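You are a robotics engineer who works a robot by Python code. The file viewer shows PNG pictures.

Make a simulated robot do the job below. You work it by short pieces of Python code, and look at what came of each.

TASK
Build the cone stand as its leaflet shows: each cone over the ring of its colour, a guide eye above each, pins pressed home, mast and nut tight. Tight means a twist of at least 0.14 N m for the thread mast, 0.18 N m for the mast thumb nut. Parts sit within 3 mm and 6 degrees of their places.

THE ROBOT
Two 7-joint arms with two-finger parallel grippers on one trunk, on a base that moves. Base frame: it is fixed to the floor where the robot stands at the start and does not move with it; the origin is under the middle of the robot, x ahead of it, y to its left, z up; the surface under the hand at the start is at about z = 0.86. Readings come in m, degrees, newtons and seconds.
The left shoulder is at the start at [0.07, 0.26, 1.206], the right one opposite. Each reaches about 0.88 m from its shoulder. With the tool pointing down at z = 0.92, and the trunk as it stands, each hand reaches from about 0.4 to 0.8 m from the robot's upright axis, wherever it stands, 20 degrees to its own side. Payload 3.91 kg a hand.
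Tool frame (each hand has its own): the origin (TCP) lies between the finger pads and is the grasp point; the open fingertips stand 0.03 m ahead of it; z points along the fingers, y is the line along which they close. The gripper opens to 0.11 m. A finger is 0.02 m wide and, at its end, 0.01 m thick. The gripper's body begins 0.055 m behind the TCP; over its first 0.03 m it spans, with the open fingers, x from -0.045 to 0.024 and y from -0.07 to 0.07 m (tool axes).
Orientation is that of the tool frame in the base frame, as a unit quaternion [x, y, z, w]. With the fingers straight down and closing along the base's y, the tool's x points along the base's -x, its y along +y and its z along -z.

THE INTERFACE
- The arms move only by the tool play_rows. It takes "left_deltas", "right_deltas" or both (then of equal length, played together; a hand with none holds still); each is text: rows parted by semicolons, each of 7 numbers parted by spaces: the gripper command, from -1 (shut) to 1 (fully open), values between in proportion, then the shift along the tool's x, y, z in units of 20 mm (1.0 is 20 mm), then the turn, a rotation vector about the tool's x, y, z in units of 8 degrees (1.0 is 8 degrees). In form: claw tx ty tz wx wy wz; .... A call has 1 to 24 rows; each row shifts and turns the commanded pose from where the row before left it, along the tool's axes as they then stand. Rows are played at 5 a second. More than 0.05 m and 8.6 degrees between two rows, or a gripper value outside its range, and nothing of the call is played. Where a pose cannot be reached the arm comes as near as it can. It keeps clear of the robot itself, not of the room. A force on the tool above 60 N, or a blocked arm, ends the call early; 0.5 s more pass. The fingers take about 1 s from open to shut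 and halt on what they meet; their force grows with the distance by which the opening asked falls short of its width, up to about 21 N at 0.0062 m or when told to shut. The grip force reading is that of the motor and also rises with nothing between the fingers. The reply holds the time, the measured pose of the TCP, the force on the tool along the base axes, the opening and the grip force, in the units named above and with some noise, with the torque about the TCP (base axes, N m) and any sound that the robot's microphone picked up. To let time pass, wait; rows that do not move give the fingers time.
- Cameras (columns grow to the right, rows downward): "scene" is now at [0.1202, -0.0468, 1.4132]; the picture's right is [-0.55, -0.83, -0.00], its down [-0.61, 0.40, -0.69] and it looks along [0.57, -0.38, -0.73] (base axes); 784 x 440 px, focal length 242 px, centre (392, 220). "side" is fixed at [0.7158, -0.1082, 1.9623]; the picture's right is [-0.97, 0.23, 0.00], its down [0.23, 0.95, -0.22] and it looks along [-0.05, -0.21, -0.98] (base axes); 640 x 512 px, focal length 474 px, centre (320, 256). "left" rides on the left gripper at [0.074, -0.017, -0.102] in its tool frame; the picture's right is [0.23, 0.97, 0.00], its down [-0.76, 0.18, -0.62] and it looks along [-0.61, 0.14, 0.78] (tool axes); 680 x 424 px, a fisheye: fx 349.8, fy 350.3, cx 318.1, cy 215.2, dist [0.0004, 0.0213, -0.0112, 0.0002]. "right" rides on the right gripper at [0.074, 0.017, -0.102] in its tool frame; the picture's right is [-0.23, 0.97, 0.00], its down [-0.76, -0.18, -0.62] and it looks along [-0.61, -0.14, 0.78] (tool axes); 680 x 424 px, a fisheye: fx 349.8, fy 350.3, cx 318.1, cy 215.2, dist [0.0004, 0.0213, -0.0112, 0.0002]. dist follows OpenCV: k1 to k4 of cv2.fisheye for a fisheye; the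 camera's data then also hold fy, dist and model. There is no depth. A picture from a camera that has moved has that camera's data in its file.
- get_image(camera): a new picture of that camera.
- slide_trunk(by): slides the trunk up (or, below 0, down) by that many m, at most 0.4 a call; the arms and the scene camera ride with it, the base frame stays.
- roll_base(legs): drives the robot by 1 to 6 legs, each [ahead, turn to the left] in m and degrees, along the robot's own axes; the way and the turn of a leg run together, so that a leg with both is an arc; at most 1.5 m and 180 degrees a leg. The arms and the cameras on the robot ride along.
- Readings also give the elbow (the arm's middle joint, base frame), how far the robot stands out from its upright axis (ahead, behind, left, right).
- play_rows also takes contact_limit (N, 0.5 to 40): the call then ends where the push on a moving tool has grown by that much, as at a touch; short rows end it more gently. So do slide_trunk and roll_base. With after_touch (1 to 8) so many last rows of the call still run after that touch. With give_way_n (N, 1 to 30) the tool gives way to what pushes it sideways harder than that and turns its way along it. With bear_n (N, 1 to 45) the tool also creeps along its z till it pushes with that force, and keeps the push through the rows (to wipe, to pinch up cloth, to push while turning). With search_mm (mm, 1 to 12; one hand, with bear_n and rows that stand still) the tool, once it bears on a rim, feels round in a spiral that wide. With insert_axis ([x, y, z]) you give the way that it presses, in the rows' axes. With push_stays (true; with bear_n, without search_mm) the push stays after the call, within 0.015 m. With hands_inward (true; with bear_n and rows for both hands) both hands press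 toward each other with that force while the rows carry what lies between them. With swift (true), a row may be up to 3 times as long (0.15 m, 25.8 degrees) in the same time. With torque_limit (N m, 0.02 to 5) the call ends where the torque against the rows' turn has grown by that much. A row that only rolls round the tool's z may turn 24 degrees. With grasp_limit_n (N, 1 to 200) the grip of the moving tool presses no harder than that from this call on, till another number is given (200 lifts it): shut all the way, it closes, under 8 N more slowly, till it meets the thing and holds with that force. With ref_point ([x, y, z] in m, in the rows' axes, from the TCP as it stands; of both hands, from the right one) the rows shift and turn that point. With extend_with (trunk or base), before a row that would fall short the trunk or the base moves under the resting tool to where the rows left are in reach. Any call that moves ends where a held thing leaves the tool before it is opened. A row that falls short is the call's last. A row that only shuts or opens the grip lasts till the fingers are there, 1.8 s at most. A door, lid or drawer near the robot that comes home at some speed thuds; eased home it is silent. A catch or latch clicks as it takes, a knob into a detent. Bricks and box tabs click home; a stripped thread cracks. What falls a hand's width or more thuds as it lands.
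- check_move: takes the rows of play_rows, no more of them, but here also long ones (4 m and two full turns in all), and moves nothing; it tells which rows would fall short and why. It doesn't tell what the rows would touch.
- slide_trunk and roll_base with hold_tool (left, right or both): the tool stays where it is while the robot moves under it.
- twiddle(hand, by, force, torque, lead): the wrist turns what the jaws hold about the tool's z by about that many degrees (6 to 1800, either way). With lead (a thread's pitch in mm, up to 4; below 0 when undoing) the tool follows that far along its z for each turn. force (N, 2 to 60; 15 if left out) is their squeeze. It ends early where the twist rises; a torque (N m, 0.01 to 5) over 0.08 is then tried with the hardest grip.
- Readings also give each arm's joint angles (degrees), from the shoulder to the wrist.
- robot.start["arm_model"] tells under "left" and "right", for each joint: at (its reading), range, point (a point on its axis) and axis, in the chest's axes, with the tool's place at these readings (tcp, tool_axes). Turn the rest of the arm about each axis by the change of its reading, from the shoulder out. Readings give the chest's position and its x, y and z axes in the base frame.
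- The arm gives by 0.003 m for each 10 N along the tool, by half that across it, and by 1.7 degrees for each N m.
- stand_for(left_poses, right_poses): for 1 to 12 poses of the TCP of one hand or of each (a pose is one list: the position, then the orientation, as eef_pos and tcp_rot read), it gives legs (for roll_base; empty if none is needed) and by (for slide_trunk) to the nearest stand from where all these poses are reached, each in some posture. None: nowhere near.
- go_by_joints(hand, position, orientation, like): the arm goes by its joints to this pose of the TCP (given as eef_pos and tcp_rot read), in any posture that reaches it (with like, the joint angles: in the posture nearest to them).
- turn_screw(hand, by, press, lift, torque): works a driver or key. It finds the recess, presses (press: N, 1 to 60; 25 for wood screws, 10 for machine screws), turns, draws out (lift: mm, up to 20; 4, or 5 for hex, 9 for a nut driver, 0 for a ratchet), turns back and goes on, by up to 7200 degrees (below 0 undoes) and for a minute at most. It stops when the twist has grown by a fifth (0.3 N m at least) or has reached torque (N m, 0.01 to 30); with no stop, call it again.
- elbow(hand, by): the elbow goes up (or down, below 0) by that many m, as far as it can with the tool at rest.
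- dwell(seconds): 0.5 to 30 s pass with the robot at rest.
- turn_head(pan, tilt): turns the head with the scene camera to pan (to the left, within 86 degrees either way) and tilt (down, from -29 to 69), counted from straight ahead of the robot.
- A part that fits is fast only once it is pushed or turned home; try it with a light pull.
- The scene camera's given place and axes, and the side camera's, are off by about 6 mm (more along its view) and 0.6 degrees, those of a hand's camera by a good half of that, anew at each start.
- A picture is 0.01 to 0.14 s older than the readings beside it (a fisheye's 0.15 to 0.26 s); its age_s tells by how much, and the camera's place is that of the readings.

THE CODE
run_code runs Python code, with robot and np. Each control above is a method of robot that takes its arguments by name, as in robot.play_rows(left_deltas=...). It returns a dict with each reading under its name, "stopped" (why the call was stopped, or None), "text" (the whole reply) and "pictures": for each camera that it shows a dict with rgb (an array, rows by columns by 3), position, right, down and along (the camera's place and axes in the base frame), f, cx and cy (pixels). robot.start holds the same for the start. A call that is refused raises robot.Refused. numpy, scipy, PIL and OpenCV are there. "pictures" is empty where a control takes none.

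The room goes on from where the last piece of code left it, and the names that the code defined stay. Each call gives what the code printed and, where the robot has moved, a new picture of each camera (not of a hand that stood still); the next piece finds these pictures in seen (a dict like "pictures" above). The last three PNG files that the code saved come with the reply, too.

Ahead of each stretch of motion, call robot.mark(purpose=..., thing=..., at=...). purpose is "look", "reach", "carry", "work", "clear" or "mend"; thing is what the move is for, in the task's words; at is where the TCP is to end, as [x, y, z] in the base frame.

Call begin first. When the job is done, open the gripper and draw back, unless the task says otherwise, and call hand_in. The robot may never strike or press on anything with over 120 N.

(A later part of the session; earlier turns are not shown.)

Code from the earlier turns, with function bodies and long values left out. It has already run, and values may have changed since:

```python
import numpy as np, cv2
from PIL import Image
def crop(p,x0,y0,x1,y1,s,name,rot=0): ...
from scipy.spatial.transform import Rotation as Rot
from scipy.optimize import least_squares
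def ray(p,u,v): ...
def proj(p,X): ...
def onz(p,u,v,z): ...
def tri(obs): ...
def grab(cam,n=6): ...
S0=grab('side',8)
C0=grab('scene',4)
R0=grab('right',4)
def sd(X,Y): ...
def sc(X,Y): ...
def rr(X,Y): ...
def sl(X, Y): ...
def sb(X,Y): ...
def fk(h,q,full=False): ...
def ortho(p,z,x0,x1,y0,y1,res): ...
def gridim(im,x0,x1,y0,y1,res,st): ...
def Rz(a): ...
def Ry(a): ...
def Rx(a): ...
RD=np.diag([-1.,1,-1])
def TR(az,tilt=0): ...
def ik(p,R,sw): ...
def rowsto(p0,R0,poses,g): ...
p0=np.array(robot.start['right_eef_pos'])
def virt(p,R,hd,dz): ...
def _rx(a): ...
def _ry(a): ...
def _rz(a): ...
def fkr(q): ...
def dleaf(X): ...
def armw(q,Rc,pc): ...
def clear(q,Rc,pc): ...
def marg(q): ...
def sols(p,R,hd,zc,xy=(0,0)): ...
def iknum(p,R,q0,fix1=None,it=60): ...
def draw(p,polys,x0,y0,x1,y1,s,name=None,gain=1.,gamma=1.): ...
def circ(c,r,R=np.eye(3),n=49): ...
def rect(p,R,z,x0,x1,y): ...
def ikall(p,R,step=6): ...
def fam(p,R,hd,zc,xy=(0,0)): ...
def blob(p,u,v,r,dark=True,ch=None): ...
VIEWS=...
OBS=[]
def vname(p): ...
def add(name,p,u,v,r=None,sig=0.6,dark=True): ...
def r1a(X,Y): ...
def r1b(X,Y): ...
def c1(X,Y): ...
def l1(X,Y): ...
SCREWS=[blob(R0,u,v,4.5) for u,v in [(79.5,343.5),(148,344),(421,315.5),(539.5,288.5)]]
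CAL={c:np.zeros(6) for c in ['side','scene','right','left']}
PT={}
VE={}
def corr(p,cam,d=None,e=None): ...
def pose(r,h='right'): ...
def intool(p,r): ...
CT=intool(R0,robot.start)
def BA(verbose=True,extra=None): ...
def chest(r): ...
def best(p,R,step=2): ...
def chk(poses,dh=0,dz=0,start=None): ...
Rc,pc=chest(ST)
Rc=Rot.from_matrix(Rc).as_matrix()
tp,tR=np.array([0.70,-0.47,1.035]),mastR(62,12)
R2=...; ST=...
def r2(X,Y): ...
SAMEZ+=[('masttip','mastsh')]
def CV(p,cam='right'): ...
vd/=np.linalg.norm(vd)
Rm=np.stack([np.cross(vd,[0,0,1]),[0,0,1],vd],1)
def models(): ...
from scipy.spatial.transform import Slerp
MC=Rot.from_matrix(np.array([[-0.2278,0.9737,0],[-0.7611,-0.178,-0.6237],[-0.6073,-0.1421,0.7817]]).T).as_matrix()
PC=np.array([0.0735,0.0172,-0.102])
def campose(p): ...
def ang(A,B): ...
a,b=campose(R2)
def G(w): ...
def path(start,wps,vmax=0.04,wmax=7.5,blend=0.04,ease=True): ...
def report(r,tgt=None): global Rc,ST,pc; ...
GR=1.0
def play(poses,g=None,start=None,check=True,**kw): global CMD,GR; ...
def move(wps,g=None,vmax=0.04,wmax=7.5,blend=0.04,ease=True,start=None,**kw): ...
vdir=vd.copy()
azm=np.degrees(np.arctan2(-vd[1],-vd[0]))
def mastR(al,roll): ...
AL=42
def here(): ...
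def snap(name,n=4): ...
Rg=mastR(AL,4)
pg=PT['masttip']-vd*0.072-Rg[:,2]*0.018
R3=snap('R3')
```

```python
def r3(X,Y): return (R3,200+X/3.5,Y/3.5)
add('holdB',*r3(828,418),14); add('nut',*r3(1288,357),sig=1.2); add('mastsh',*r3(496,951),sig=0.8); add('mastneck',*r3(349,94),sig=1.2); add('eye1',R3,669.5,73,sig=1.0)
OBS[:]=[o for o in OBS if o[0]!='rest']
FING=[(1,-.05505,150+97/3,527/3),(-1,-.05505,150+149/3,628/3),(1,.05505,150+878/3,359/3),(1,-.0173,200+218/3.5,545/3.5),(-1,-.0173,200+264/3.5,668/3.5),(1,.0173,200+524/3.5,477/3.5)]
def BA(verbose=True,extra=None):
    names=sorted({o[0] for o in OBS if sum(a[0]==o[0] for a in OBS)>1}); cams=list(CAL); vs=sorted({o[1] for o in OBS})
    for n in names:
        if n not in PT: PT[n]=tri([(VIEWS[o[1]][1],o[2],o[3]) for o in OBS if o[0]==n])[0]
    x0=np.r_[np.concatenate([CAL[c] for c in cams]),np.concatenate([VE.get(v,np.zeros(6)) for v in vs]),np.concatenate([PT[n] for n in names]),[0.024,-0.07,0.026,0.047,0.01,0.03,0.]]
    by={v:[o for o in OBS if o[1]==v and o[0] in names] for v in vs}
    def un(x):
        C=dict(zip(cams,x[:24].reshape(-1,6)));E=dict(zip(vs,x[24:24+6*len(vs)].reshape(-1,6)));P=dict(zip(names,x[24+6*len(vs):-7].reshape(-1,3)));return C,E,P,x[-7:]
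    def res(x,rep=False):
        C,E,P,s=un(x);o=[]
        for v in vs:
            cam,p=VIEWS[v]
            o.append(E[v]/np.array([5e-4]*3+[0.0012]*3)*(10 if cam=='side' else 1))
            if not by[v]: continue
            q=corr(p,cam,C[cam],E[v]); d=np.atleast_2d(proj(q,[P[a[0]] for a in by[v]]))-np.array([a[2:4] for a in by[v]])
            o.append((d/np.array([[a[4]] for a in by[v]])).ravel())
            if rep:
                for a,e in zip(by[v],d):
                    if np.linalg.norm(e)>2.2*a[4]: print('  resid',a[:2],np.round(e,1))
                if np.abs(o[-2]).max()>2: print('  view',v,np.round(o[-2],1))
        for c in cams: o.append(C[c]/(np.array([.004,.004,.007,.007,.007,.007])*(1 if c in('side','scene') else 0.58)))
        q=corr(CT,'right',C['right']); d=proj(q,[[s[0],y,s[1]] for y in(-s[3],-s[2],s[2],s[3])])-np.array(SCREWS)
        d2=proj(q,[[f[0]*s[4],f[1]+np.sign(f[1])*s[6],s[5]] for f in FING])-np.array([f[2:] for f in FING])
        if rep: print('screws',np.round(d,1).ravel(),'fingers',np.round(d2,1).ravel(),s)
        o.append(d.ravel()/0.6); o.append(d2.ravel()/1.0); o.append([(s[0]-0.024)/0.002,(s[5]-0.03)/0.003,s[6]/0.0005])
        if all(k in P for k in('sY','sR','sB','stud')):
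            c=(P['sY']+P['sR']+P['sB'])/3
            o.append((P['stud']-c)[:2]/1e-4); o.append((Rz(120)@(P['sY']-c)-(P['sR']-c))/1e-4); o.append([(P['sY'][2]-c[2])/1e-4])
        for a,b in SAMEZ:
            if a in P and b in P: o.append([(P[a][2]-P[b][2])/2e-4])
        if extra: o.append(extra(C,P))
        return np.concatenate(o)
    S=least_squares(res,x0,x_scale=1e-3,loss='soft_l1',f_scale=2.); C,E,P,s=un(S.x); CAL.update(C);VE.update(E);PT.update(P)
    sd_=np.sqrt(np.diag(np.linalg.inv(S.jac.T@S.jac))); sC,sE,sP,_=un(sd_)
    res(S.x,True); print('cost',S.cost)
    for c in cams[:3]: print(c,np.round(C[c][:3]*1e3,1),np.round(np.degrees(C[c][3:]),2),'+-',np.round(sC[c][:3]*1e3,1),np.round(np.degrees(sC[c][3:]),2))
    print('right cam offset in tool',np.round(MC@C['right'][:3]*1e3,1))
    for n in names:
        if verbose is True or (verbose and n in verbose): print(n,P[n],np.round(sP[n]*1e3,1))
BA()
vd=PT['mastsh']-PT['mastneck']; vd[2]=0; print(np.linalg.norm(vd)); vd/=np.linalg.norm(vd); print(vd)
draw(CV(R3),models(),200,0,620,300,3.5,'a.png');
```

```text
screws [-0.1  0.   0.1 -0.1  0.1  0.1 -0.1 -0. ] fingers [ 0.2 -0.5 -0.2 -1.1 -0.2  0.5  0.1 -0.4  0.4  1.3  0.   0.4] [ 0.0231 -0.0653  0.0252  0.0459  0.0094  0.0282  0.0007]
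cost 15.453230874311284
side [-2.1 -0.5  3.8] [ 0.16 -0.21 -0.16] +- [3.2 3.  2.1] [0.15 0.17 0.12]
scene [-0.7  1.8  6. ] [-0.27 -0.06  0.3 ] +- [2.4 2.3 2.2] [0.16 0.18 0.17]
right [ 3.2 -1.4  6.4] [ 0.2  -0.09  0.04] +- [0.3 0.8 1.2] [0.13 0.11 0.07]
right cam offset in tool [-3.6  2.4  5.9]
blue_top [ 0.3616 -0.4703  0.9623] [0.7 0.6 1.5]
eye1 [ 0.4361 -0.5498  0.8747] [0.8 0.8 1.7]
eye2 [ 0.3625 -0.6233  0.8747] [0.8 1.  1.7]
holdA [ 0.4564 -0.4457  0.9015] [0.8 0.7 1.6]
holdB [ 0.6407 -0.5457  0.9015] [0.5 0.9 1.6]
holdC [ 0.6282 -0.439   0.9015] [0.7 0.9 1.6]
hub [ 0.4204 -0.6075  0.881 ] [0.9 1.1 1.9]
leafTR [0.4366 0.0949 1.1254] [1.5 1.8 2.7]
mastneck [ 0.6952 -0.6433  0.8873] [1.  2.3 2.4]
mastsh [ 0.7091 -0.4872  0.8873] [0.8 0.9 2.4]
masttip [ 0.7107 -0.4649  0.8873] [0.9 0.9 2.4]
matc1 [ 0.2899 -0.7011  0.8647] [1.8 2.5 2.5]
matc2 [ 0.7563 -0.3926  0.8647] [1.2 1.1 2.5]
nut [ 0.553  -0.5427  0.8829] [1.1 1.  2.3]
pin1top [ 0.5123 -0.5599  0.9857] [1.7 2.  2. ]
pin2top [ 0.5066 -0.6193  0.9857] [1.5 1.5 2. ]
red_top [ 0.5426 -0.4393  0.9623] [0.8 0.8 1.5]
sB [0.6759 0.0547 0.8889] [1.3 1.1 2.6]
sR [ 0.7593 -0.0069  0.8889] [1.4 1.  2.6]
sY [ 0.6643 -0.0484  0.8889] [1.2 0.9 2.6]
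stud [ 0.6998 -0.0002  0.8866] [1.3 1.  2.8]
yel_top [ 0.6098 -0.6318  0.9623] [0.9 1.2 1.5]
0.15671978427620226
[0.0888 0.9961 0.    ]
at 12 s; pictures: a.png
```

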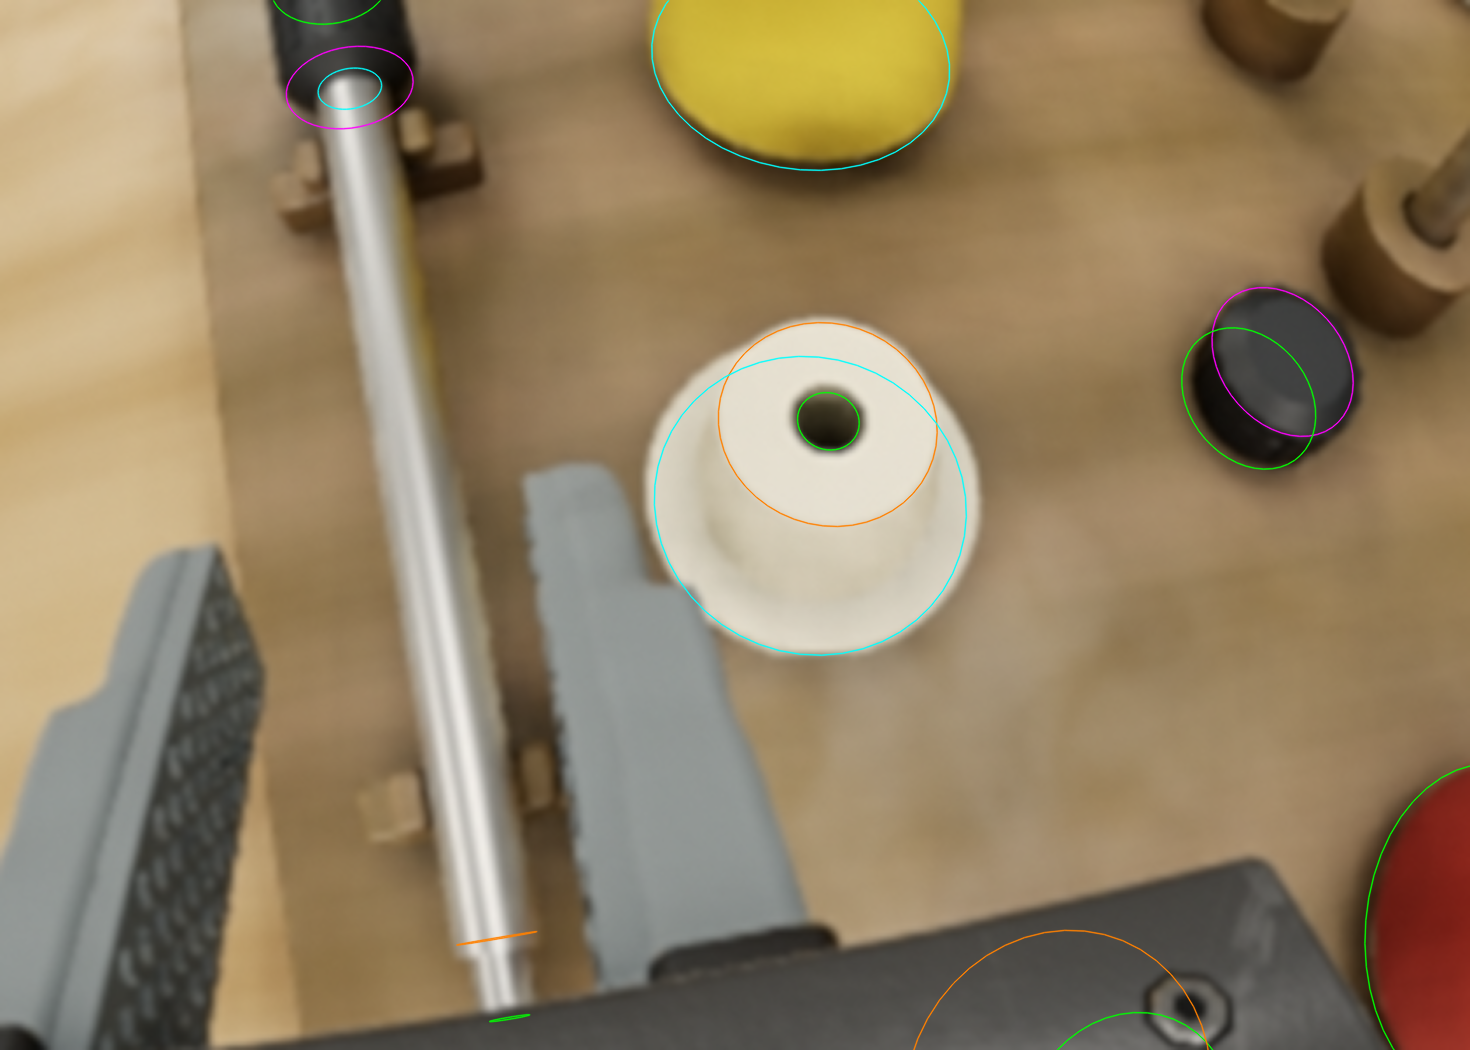

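```python
vdir=vd.copy(); azm=np.degrees(np.arctan2(-vd[1],-vd[0]))
Rg=mastR(AL,4); pg=PT['mastsh']-vd*0.050-Rg[:,2]*0.017
robot.mark(purpose='reach',thing='thread mast',at=pg.tolist())
r=move([(pg,Rg)],vmax=0.012,contact_limit=6)
if r['stopped'] is None:
    R4=snap('R4',2)
    r=play([CMD],g=-1,start=CMD,check=False)
    R5=snap('R5')
    Image.fromarray(np.hstack([draw(CV(p),models()[:6],200,0,440,310,3.2) for p in (R4,R5)])).save('a.png')
```

```text
t 16.1 stop: None {"right joints allow a turn about the tool's z of": [290.0, -160.0]}
  tcp [ 0.7038 -0.5245  0.8971] err mm [-1.2 -0.2 -1.6] deg [-0.23  0.11  0.08] F [0.2, 0.8, 0.1] T [0.01, 0.02, -0.03] open 0.0346 grip 0.0
  q [28, 53, -36, 20, -41, -54, -19] leaf 0.132 chest z 1.4233
t 16.9 stop: None {'left_mean force': [-0.08, 0.02, 0.08], 'right_mean force': [0.16, 0.07, 0.25], "right joints allow a turn about the tool's z of": [290.0, -160.0]}
  tcp [ 0.7041 -0.5248  0.8968] err mm [-0.9 -0.5 -1.9] deg [-0.22  0.09  0.1 ] F [0.4, 0.2, 0.0] T [-0.02, 0.02, 0.01] open 0.0124 grip 21.4
  q [28, 53, -36, 20, -40, -54, -19] leaf 0.132 chest z 1.4234
at 17 s; pictures: scene, right, side, a.png
```

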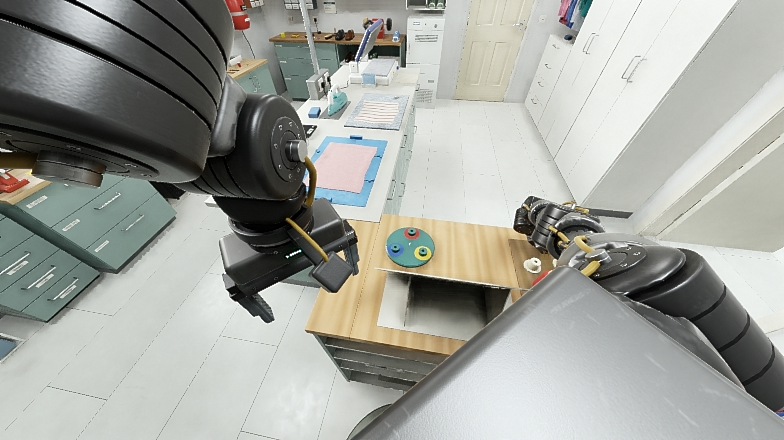

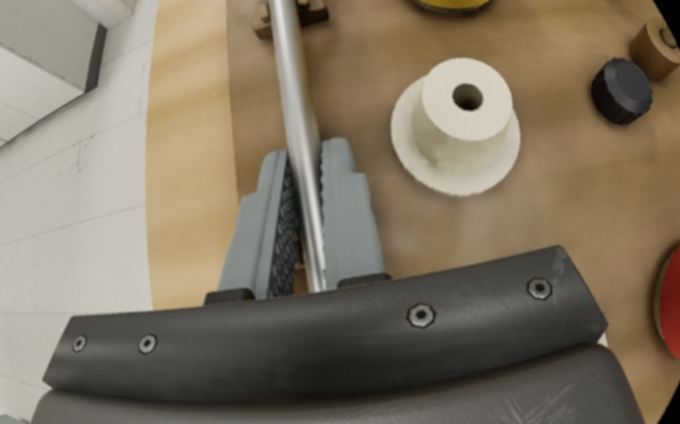

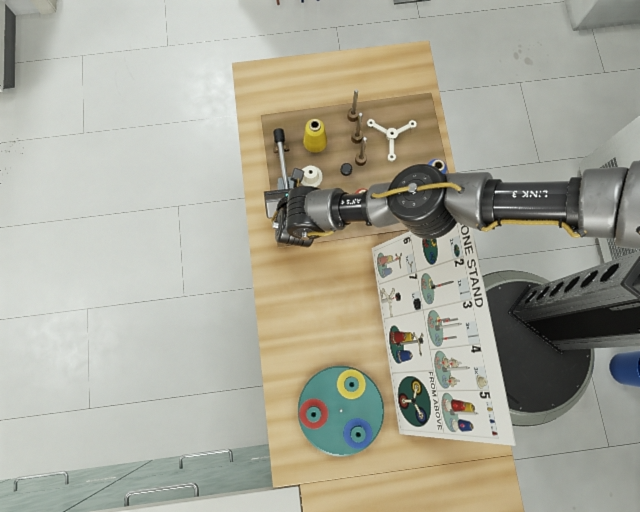

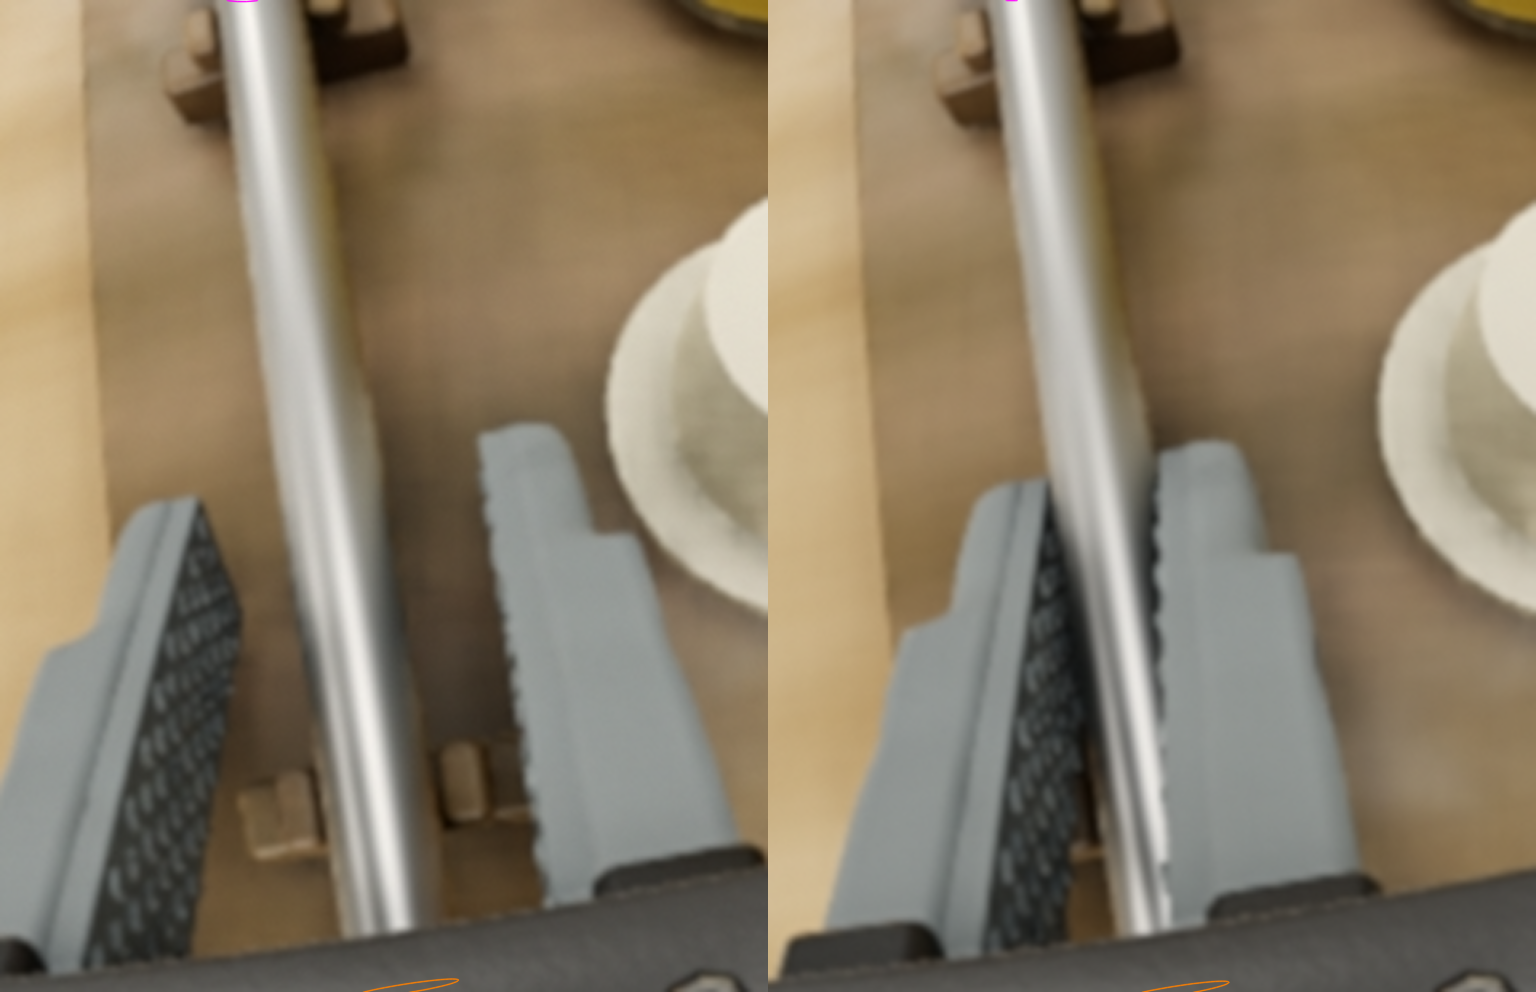

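```python
add('holdB',R4,467,96,20); add('holdB',R5,467,96,20); BA(['holdB','mastsh','mastneck','stud'])
tg=(R4['tcp'][0]+R5['tcp'][0])/2; RG=R5['tcp'][1]
msh=RG.T@(PT['mastsh']-tg); md=RG.T@(-vd); print(msh,md)
msh[1]=0; md[1]=0; md/=np.linalg.norm(md); mfoot=msh+md*0.186; AL=np.degrees(np.arctan2(md[0],md[2])); print(mfoot,AL)
def mastpose(foot,az): R=TR(az,-AL); return np.array(foot)-R@mfoot,R
s=here()
P=path(s,[(s[0]+[0,0,0.05],s[1]),([0.725,-0.38,1.01],mastR(60,8)),([0.745,-0.2,1.08],TR(-75,0)),mastpose([0.757,-0.072,0.915],-45)],vmax=0.035,wmax=7,blend=0.025)
print(len(P))
for p,R in P: print(np.round(p+R@mfoot,3),end=' ')
assert min((p+R@mfoot)[2] for p,R in P[2:])>0.91
robot.mark(purpose='carry',thing='thread mast',at=mastpose(PT['stud'],-45)[0].tolist())
play(P,start=s)
R6=snap('R6'); draw(CV(R6),[PT[k] for k in ('stud','sY','sR','sB')],100,0,560,220,3.3,'a.png');
```

```text
screws [-0.2  0.   0.1 -0.1  0.1  0.1 -0.1 -0.1] fingers [ 0.2 -0.5 -0.2 -1.1 -0.2  0.5  0.1 -0.4  0.4  1.3  0.   0.4] [ 0.0232 -0.0651  0.0251  0.0459  0.0094  0.0284  0.0007]
cost 15.90175270013561
side [-2.1 -0.5  4.2] [ 0.16 -0.21 -0.16] +- [3.2 3.  2.1] [0.15 0.17 0.12]
scene [-0.6  1.8  6.2] [-0.28 -0.06  0.3 ] +- [2.4 2.3 2.2] [0.17 0.18 0.17]
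right [ 3.2 -1.5  6.5] [ 0.18 -0.08  0.04] +- [0.3 0.7 1.1] [0.12 0.1  0.07]
right cam offset in tool [-3.5  2.4  6.1]
holdB [ 0.6406 -0.5455  0.9014] [0.5 0.8 1.3]
mastneck [ 0.695  -0.6431  0.8872] [0.9 2.2 2.3]
mastsh [ 0.709  -0.4871  0.8872] [0.7 0.8 2.3]
stud [ 0.6997 -0.0002  0.8866] [1.2 1.  2.7]
[-0.0325 -0.0011 -0.0217] [0.6663 0.002  0.7457]
[0.0914 0.     0.117 ] 41.77885345726116
21
[ 0.692 -0.672  0.904] [ 0.693 -0.667  0.931] [ 0.698 -0.641  0.941] [ 0.703 -0.609  0.944] [ 0.709 -0.577  0.948] [ 0.716 -0.544  0.952] [ 0.723 -0.51   0.955] [ 0.733 -0.473  0.955] [ 0.742 -0.435  0.956] [ 0.751 -0.396  0.957] [ 0.759 -0.355  0.959] [ 0.765 -0.314  0.961] [ 0.769 -0.278  0.958] [ 0.771 -0.25   0.949] [ 0.772 -0.221  0.94 ] [ 0.771 -0.193  0.933] [ 0.769 -0.164  0.926] [ 0.766 -0.136  0.921] [ 0.763 -0.107  0.918] [ 0.759 -0.085  0.916] [ 0.757 -0.072  0.915] t 21.9 stop: None {"right joints allow a turn about the tool's z of": [160.0, -210.0]}
  tcp [ 0.7621 -0.0794  1.0644] err mm [-1.8 -0.4  1.2] deg [-0.51 -0.22  0.26] F [0.8, -0.1, -0.4] T [0.02, 0.0, 0.01] open 0.0124 grip 21.8
  q [78, 37, -145, 19, -38, 92, 9] leaf 0.235 chest z 1.4229
at 22 s; pictures: scene, right, side, a.png
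```

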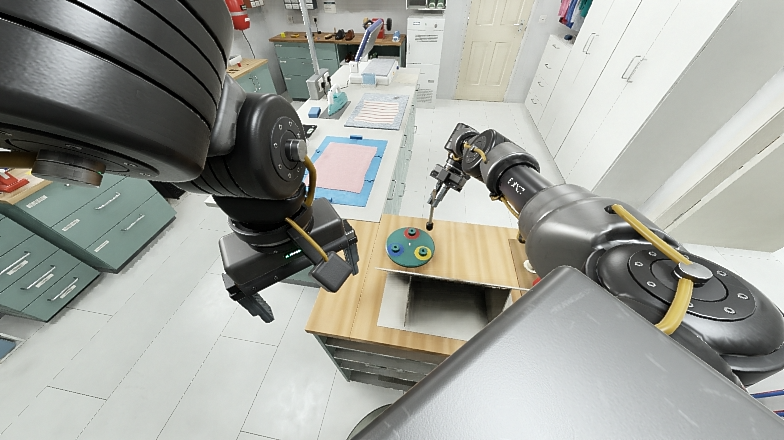

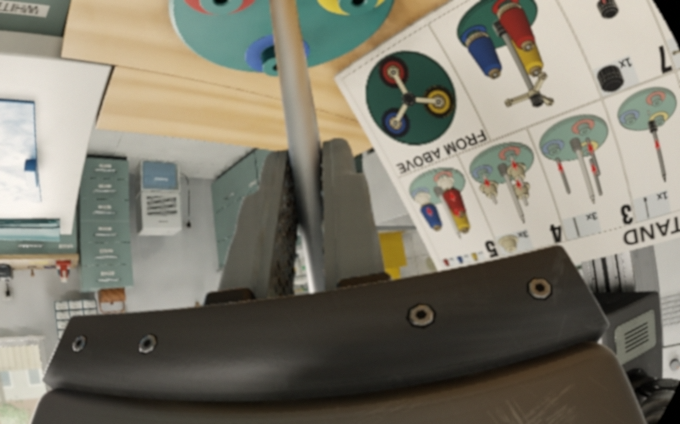

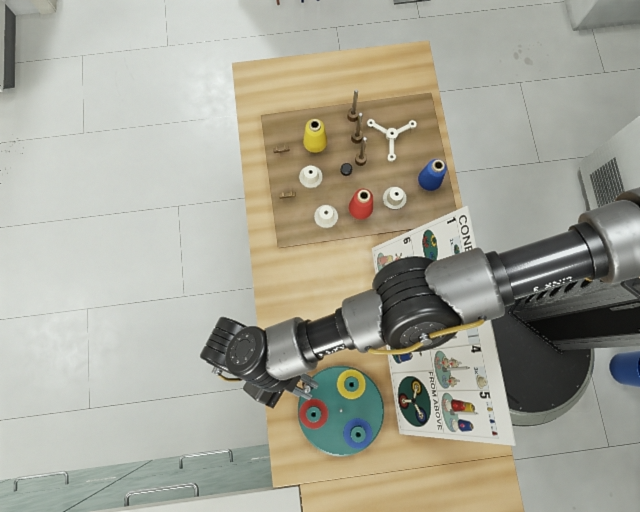

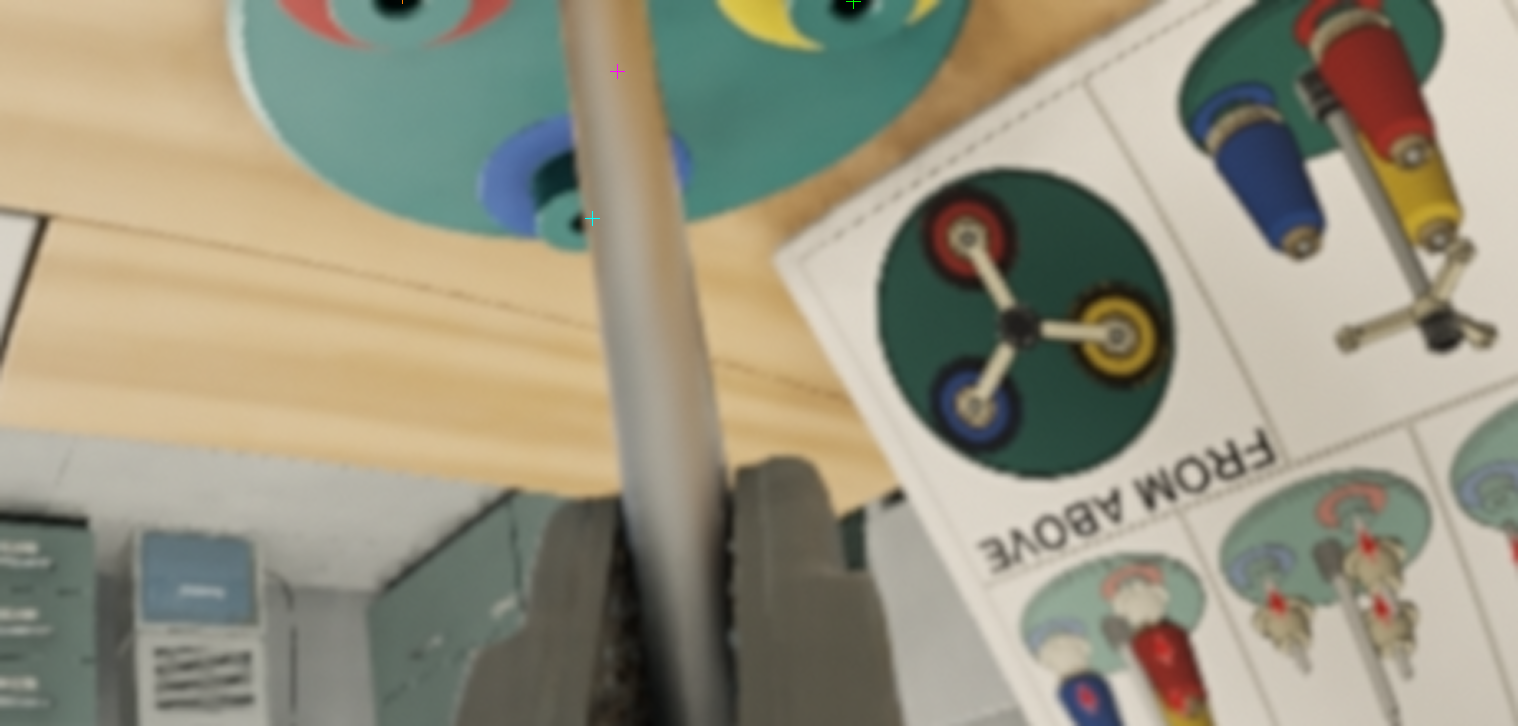

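```python
def r6(X,Y): return (R6,100+X/3.3,Y/3.3)
add('sR',*r6(397,-1),sig=0.8);add('sY',*r6(850,4),sig=0.8);add('sB',*r6(587,221),sig=1.2)
BA(['stud','sY','sR','sB'])
C2=grab('scene',4);L2=grab('left',4);S2=grab('side',4)
VIEWS['C2']=('scene',C2);VIEWS['L2']=('left',L2)
for p,rad in [(C2,2.6),(L2,4.5)]:
    for k in ['sY','sR','sB']: add(k,p,*proj(CV(p),PT[k]),rad)
BA(['stud','sY','sR','sB'])
def mastmodel(t,R):
    d=R@md; f=t+R@mfoot; Q=np.stack([R[:,1],np.cross(d,R[:,1]),d],1)
    return [circ(f-d*s,r,Q) for s,r in [(0,.0125),(.03,.0125),(.06,.006),(.09,.006),(.12,.006),(.186,.006)]]+[PT['stud']]
M=mastmodel(*here())
Image.fromarray(np.hstack([draw(CV(C2),M,385,165,455,275,9),draw(CV(L2),M,55,60,165,170,9)])).save('a.png')
Image.fromarray(np.hstack([draw(CV(R6),M,230,0,360,200,4.5),draw(CV(S2,'side'),M,270,340,370,440,9)])).save('b.png')
crop(R6,330,0,680,280,4,'c.png',2)
```

```text
screws [-0.2  0.1  0.1 -0.   0.1  0.1 -0.1 -0.1] fingers [ 0.2 -0.5 -0.1 -1.  -0.4  0.5 -0.  -0.3  0.3  1.3 -0.   0.4] [ 0.0233 -0.0655  0.0252  0.0459  0.0094  0.0283  0.0007]
cost 16.70466556468363
side [-2.4 -0.9  3. ] [ 0.13 -0.2  -0.13] +- [3.2 2.9 1.7] [0.15 0.17 0.09]
scene [-0.7  1.8  5.6] [-0.25 -0.08  0.32] +- [2.4 2.3 2. ] [0.16 0.18 0.17]
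right [ 3.1 -1.5  6.1] [ 0.14 -0.06  0.07] +- [0.3 0.6 0.8] [0.12 0.1  0.07]
right cam offset in tool [-3.3  2.4  5.7]
sB [0.6762 0.0552 0.8893] [0.7 0.8 1.2]
sR [ 0.7597 -0.0064  0.8893] [0.7 0.8 1.2]
sY [ 0.6646 -0.0479  0.8893] [0.6 0.7 1.2]
stud [0.7002 0.0003 0.8869] [0.6 0.7 1.7]
screws [-0.2  0.1  0.1 -0.   0.1  0.1 -0.1 -0.1] fingers [ 0.2 -0.5 -0.1 -1.  -0.4  0.5 -0.  -0.3  0.3  1.3 -0.   0.4] [ 0.0233 -0.0654  0.0252  0.046   0.0094  0.0283  0.0007]
cost 17.469984497827806
side [-2.4 -0.9  3. ] [ 0.13 -0.2  -0.14] +- [3.2 2.9 1.6] [0.15 0.17 0.09]
scene [-0.8  1.9  5.8] [-0.24 -0.06  0.31] +- [2.4 2.3 2. ] [0.16 0.17 0.16]
right [ 3.1 -1.5  6.1] [ 0.15 -0.06  0.06] +- [0.3 0.6 0.8] [0.11 0.09 0.07]
right cam offset in tool [-3.3  2.4  5.7]
sB [0.6762 0.0552 0.8892] [0.7 0.8 1.2]
sR [ 0.7597 -0.0064  0.8892] [0.7 0.8 1.2]
sY [ 0.6645 -0.0479  0.8892] [0.6 0.7 1.2]
stud [0.7001 0.0003 0.8868] [0.6 0.7 1.7]
at 22 s; pictures: a.png, b.png, c.png
```

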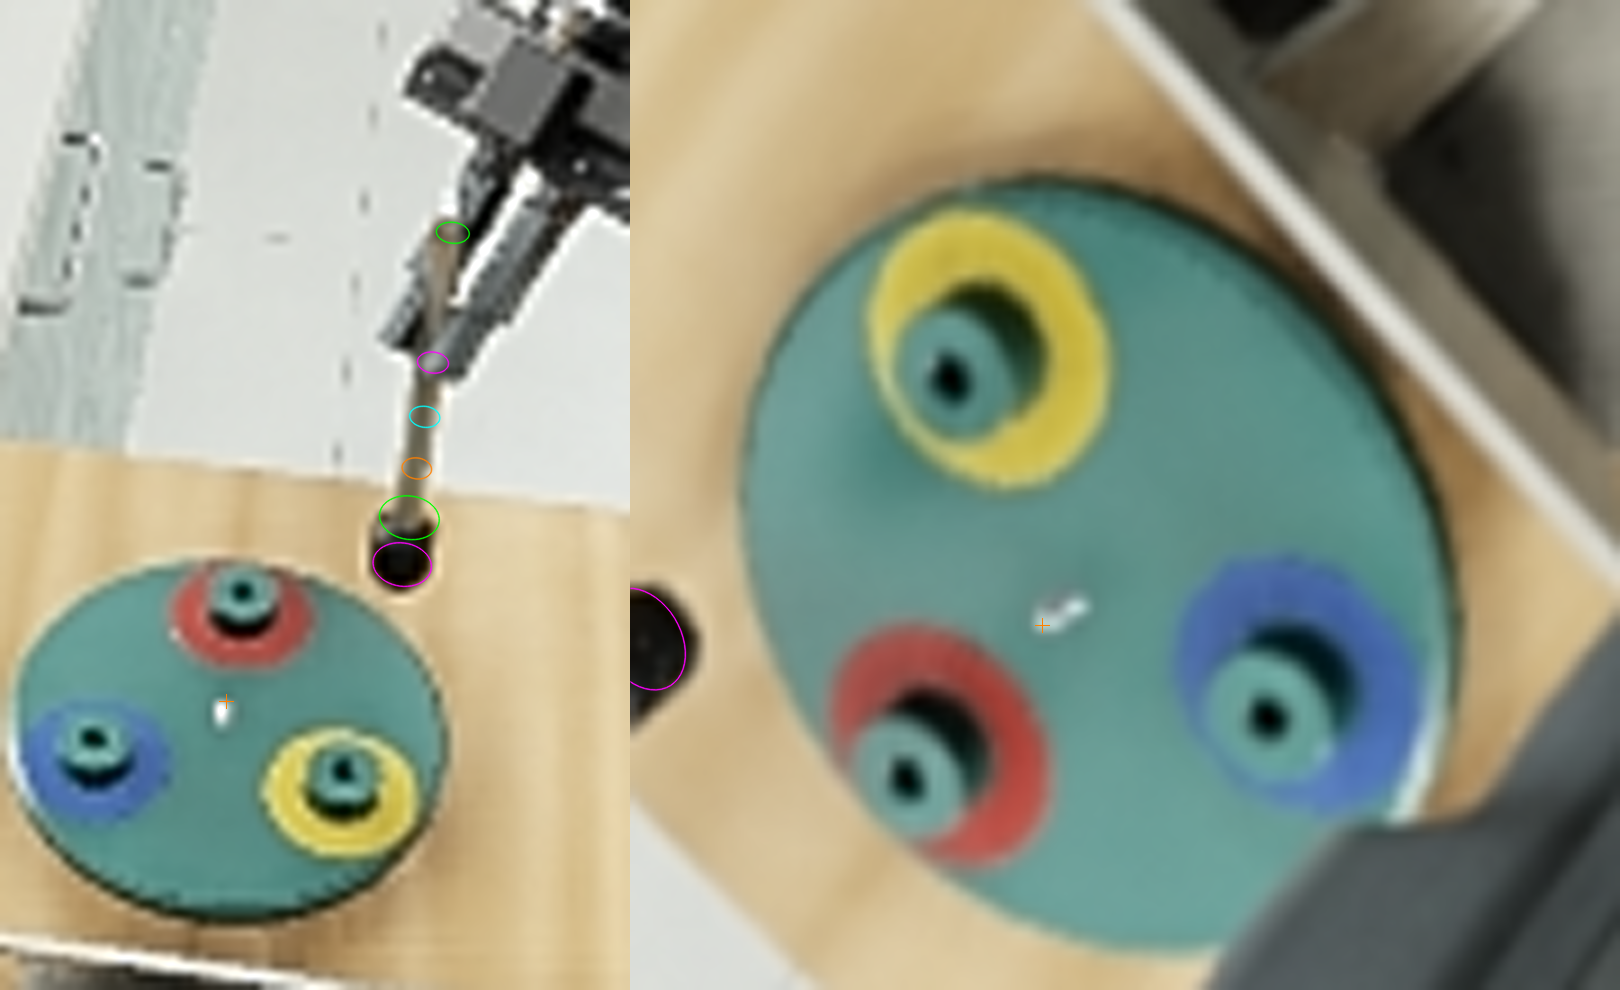

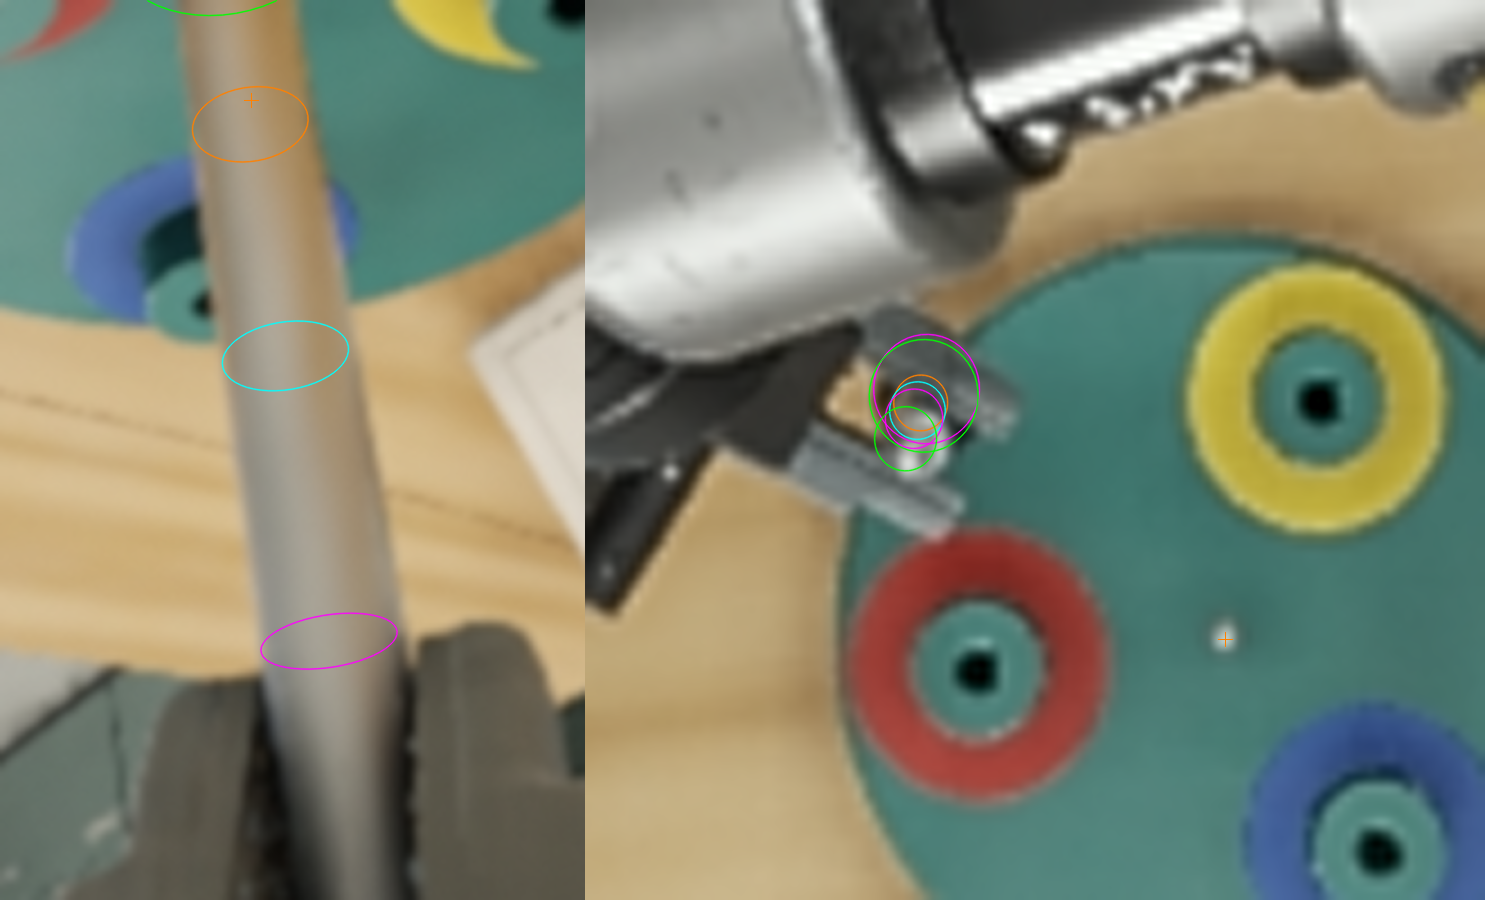

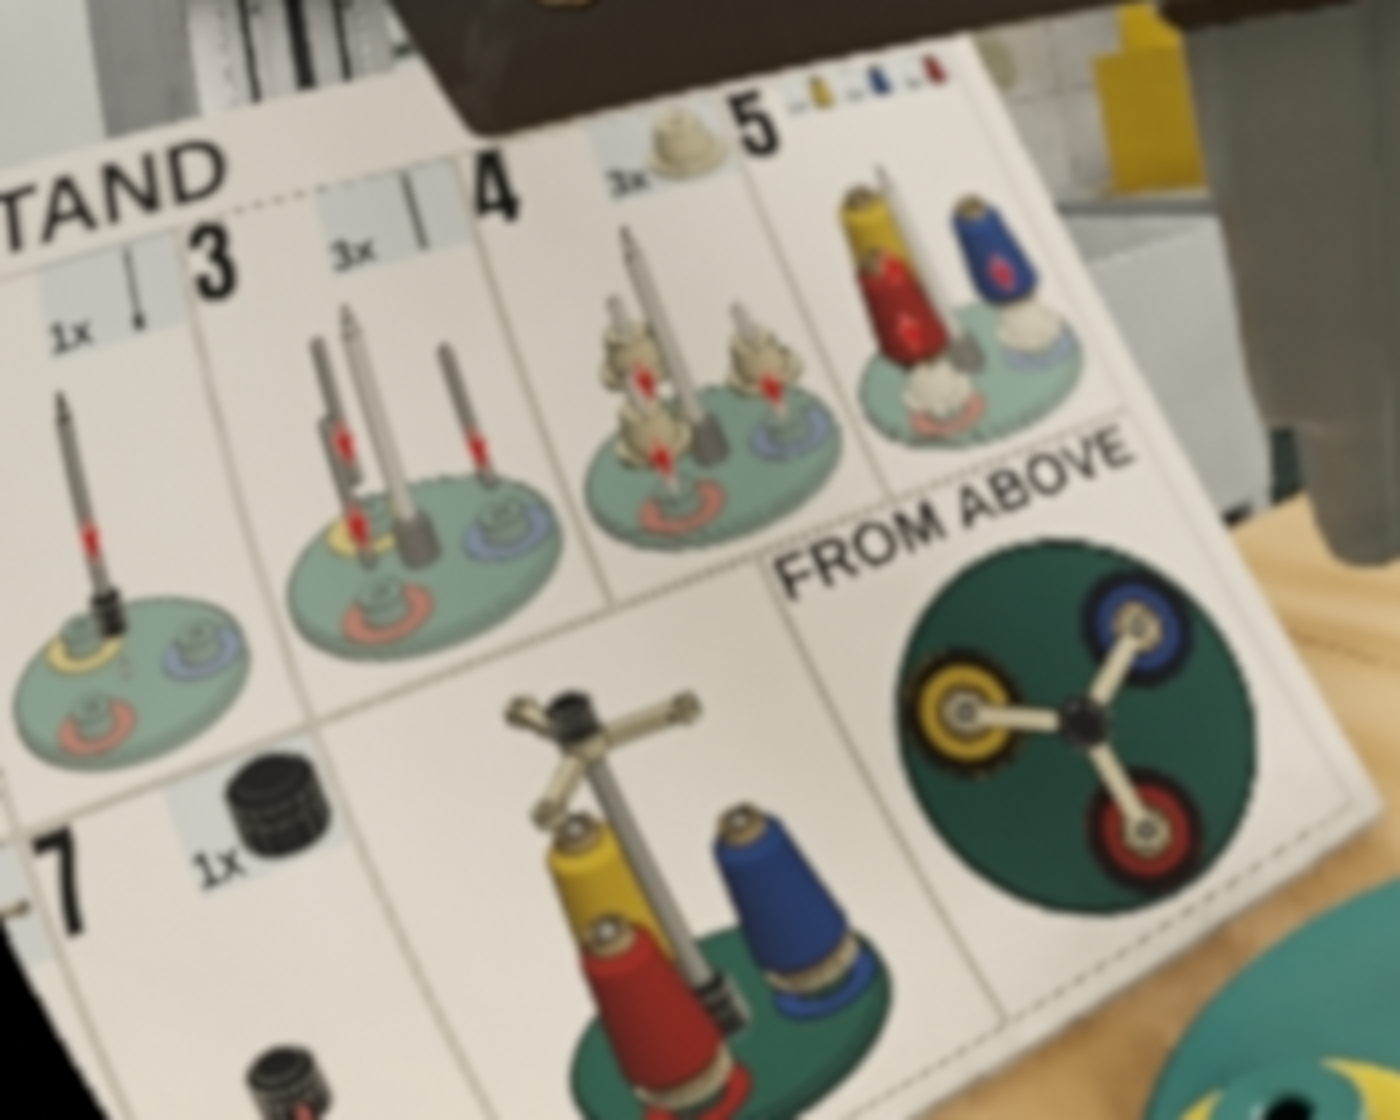

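```python
move([mastpose(PT['stud']+[0,0,0.024],-42),mastpose(PT['stud']+[0,0,0.012],-42)],vmax=0.025,blend=0.01)
def others(tag):
    c=grab('scene',4);l=grab('left',4);s=grab('side',3)
    def fix(p,cam,rad):
        q=corr(p,cam); d=[]
        for k in ['sY','sR','sB']:
            uv=proj(q,PT[k]); e=np.array(blob(p,*uv,rad))-uv
            if np.linalg.norm(e)<1.3: d.append(e)
        print(cam,np.round(d,2).tolist())
        if d: q['cx']+=np.mean(d,0)[0]; q['cy']+=np.mean(d,0)[1]
        return q
    return fix(c,'scene',2.6),fix(l,'left',4.5),fix(s,'side',5)
c,l,s=others(3); M=mastmodel(*here())
Image.fromarray(np.hstack([draw(c,M,385,185,440,275,11),draw(l,M,20,80,130,170,11)])).save('a.png')
draw(s,M,290,360,390,460,9,'b.png');
```

```text
t 23.8 stop: None {"right joints allow a turn about the tool's z of": [190.0, -210.0]}
  tcp [ 0.708  -0.0045  1.0486] err mm [0.6 1.7 1.6] deg [ 0.36  0.   -0.03] F [-0.3, -0.3, -2.1] T [0.01, 0.02, -0.03] open 0.0124 grip 20.6
  q [80, 36, -124, 34, -65, 68, -9] leaf 0.208 chest z 1.4232
scene [[-0.02, -0.05], [0.43, 0.09], [-0.28, 0.01]]
left [[0.14, 0.19], [0.27, 0.22]]
side [[0.57, 0.98], [-0.0, 0.05]]
at 24 s; pictures: scene, right, side, a.png, b.png
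```

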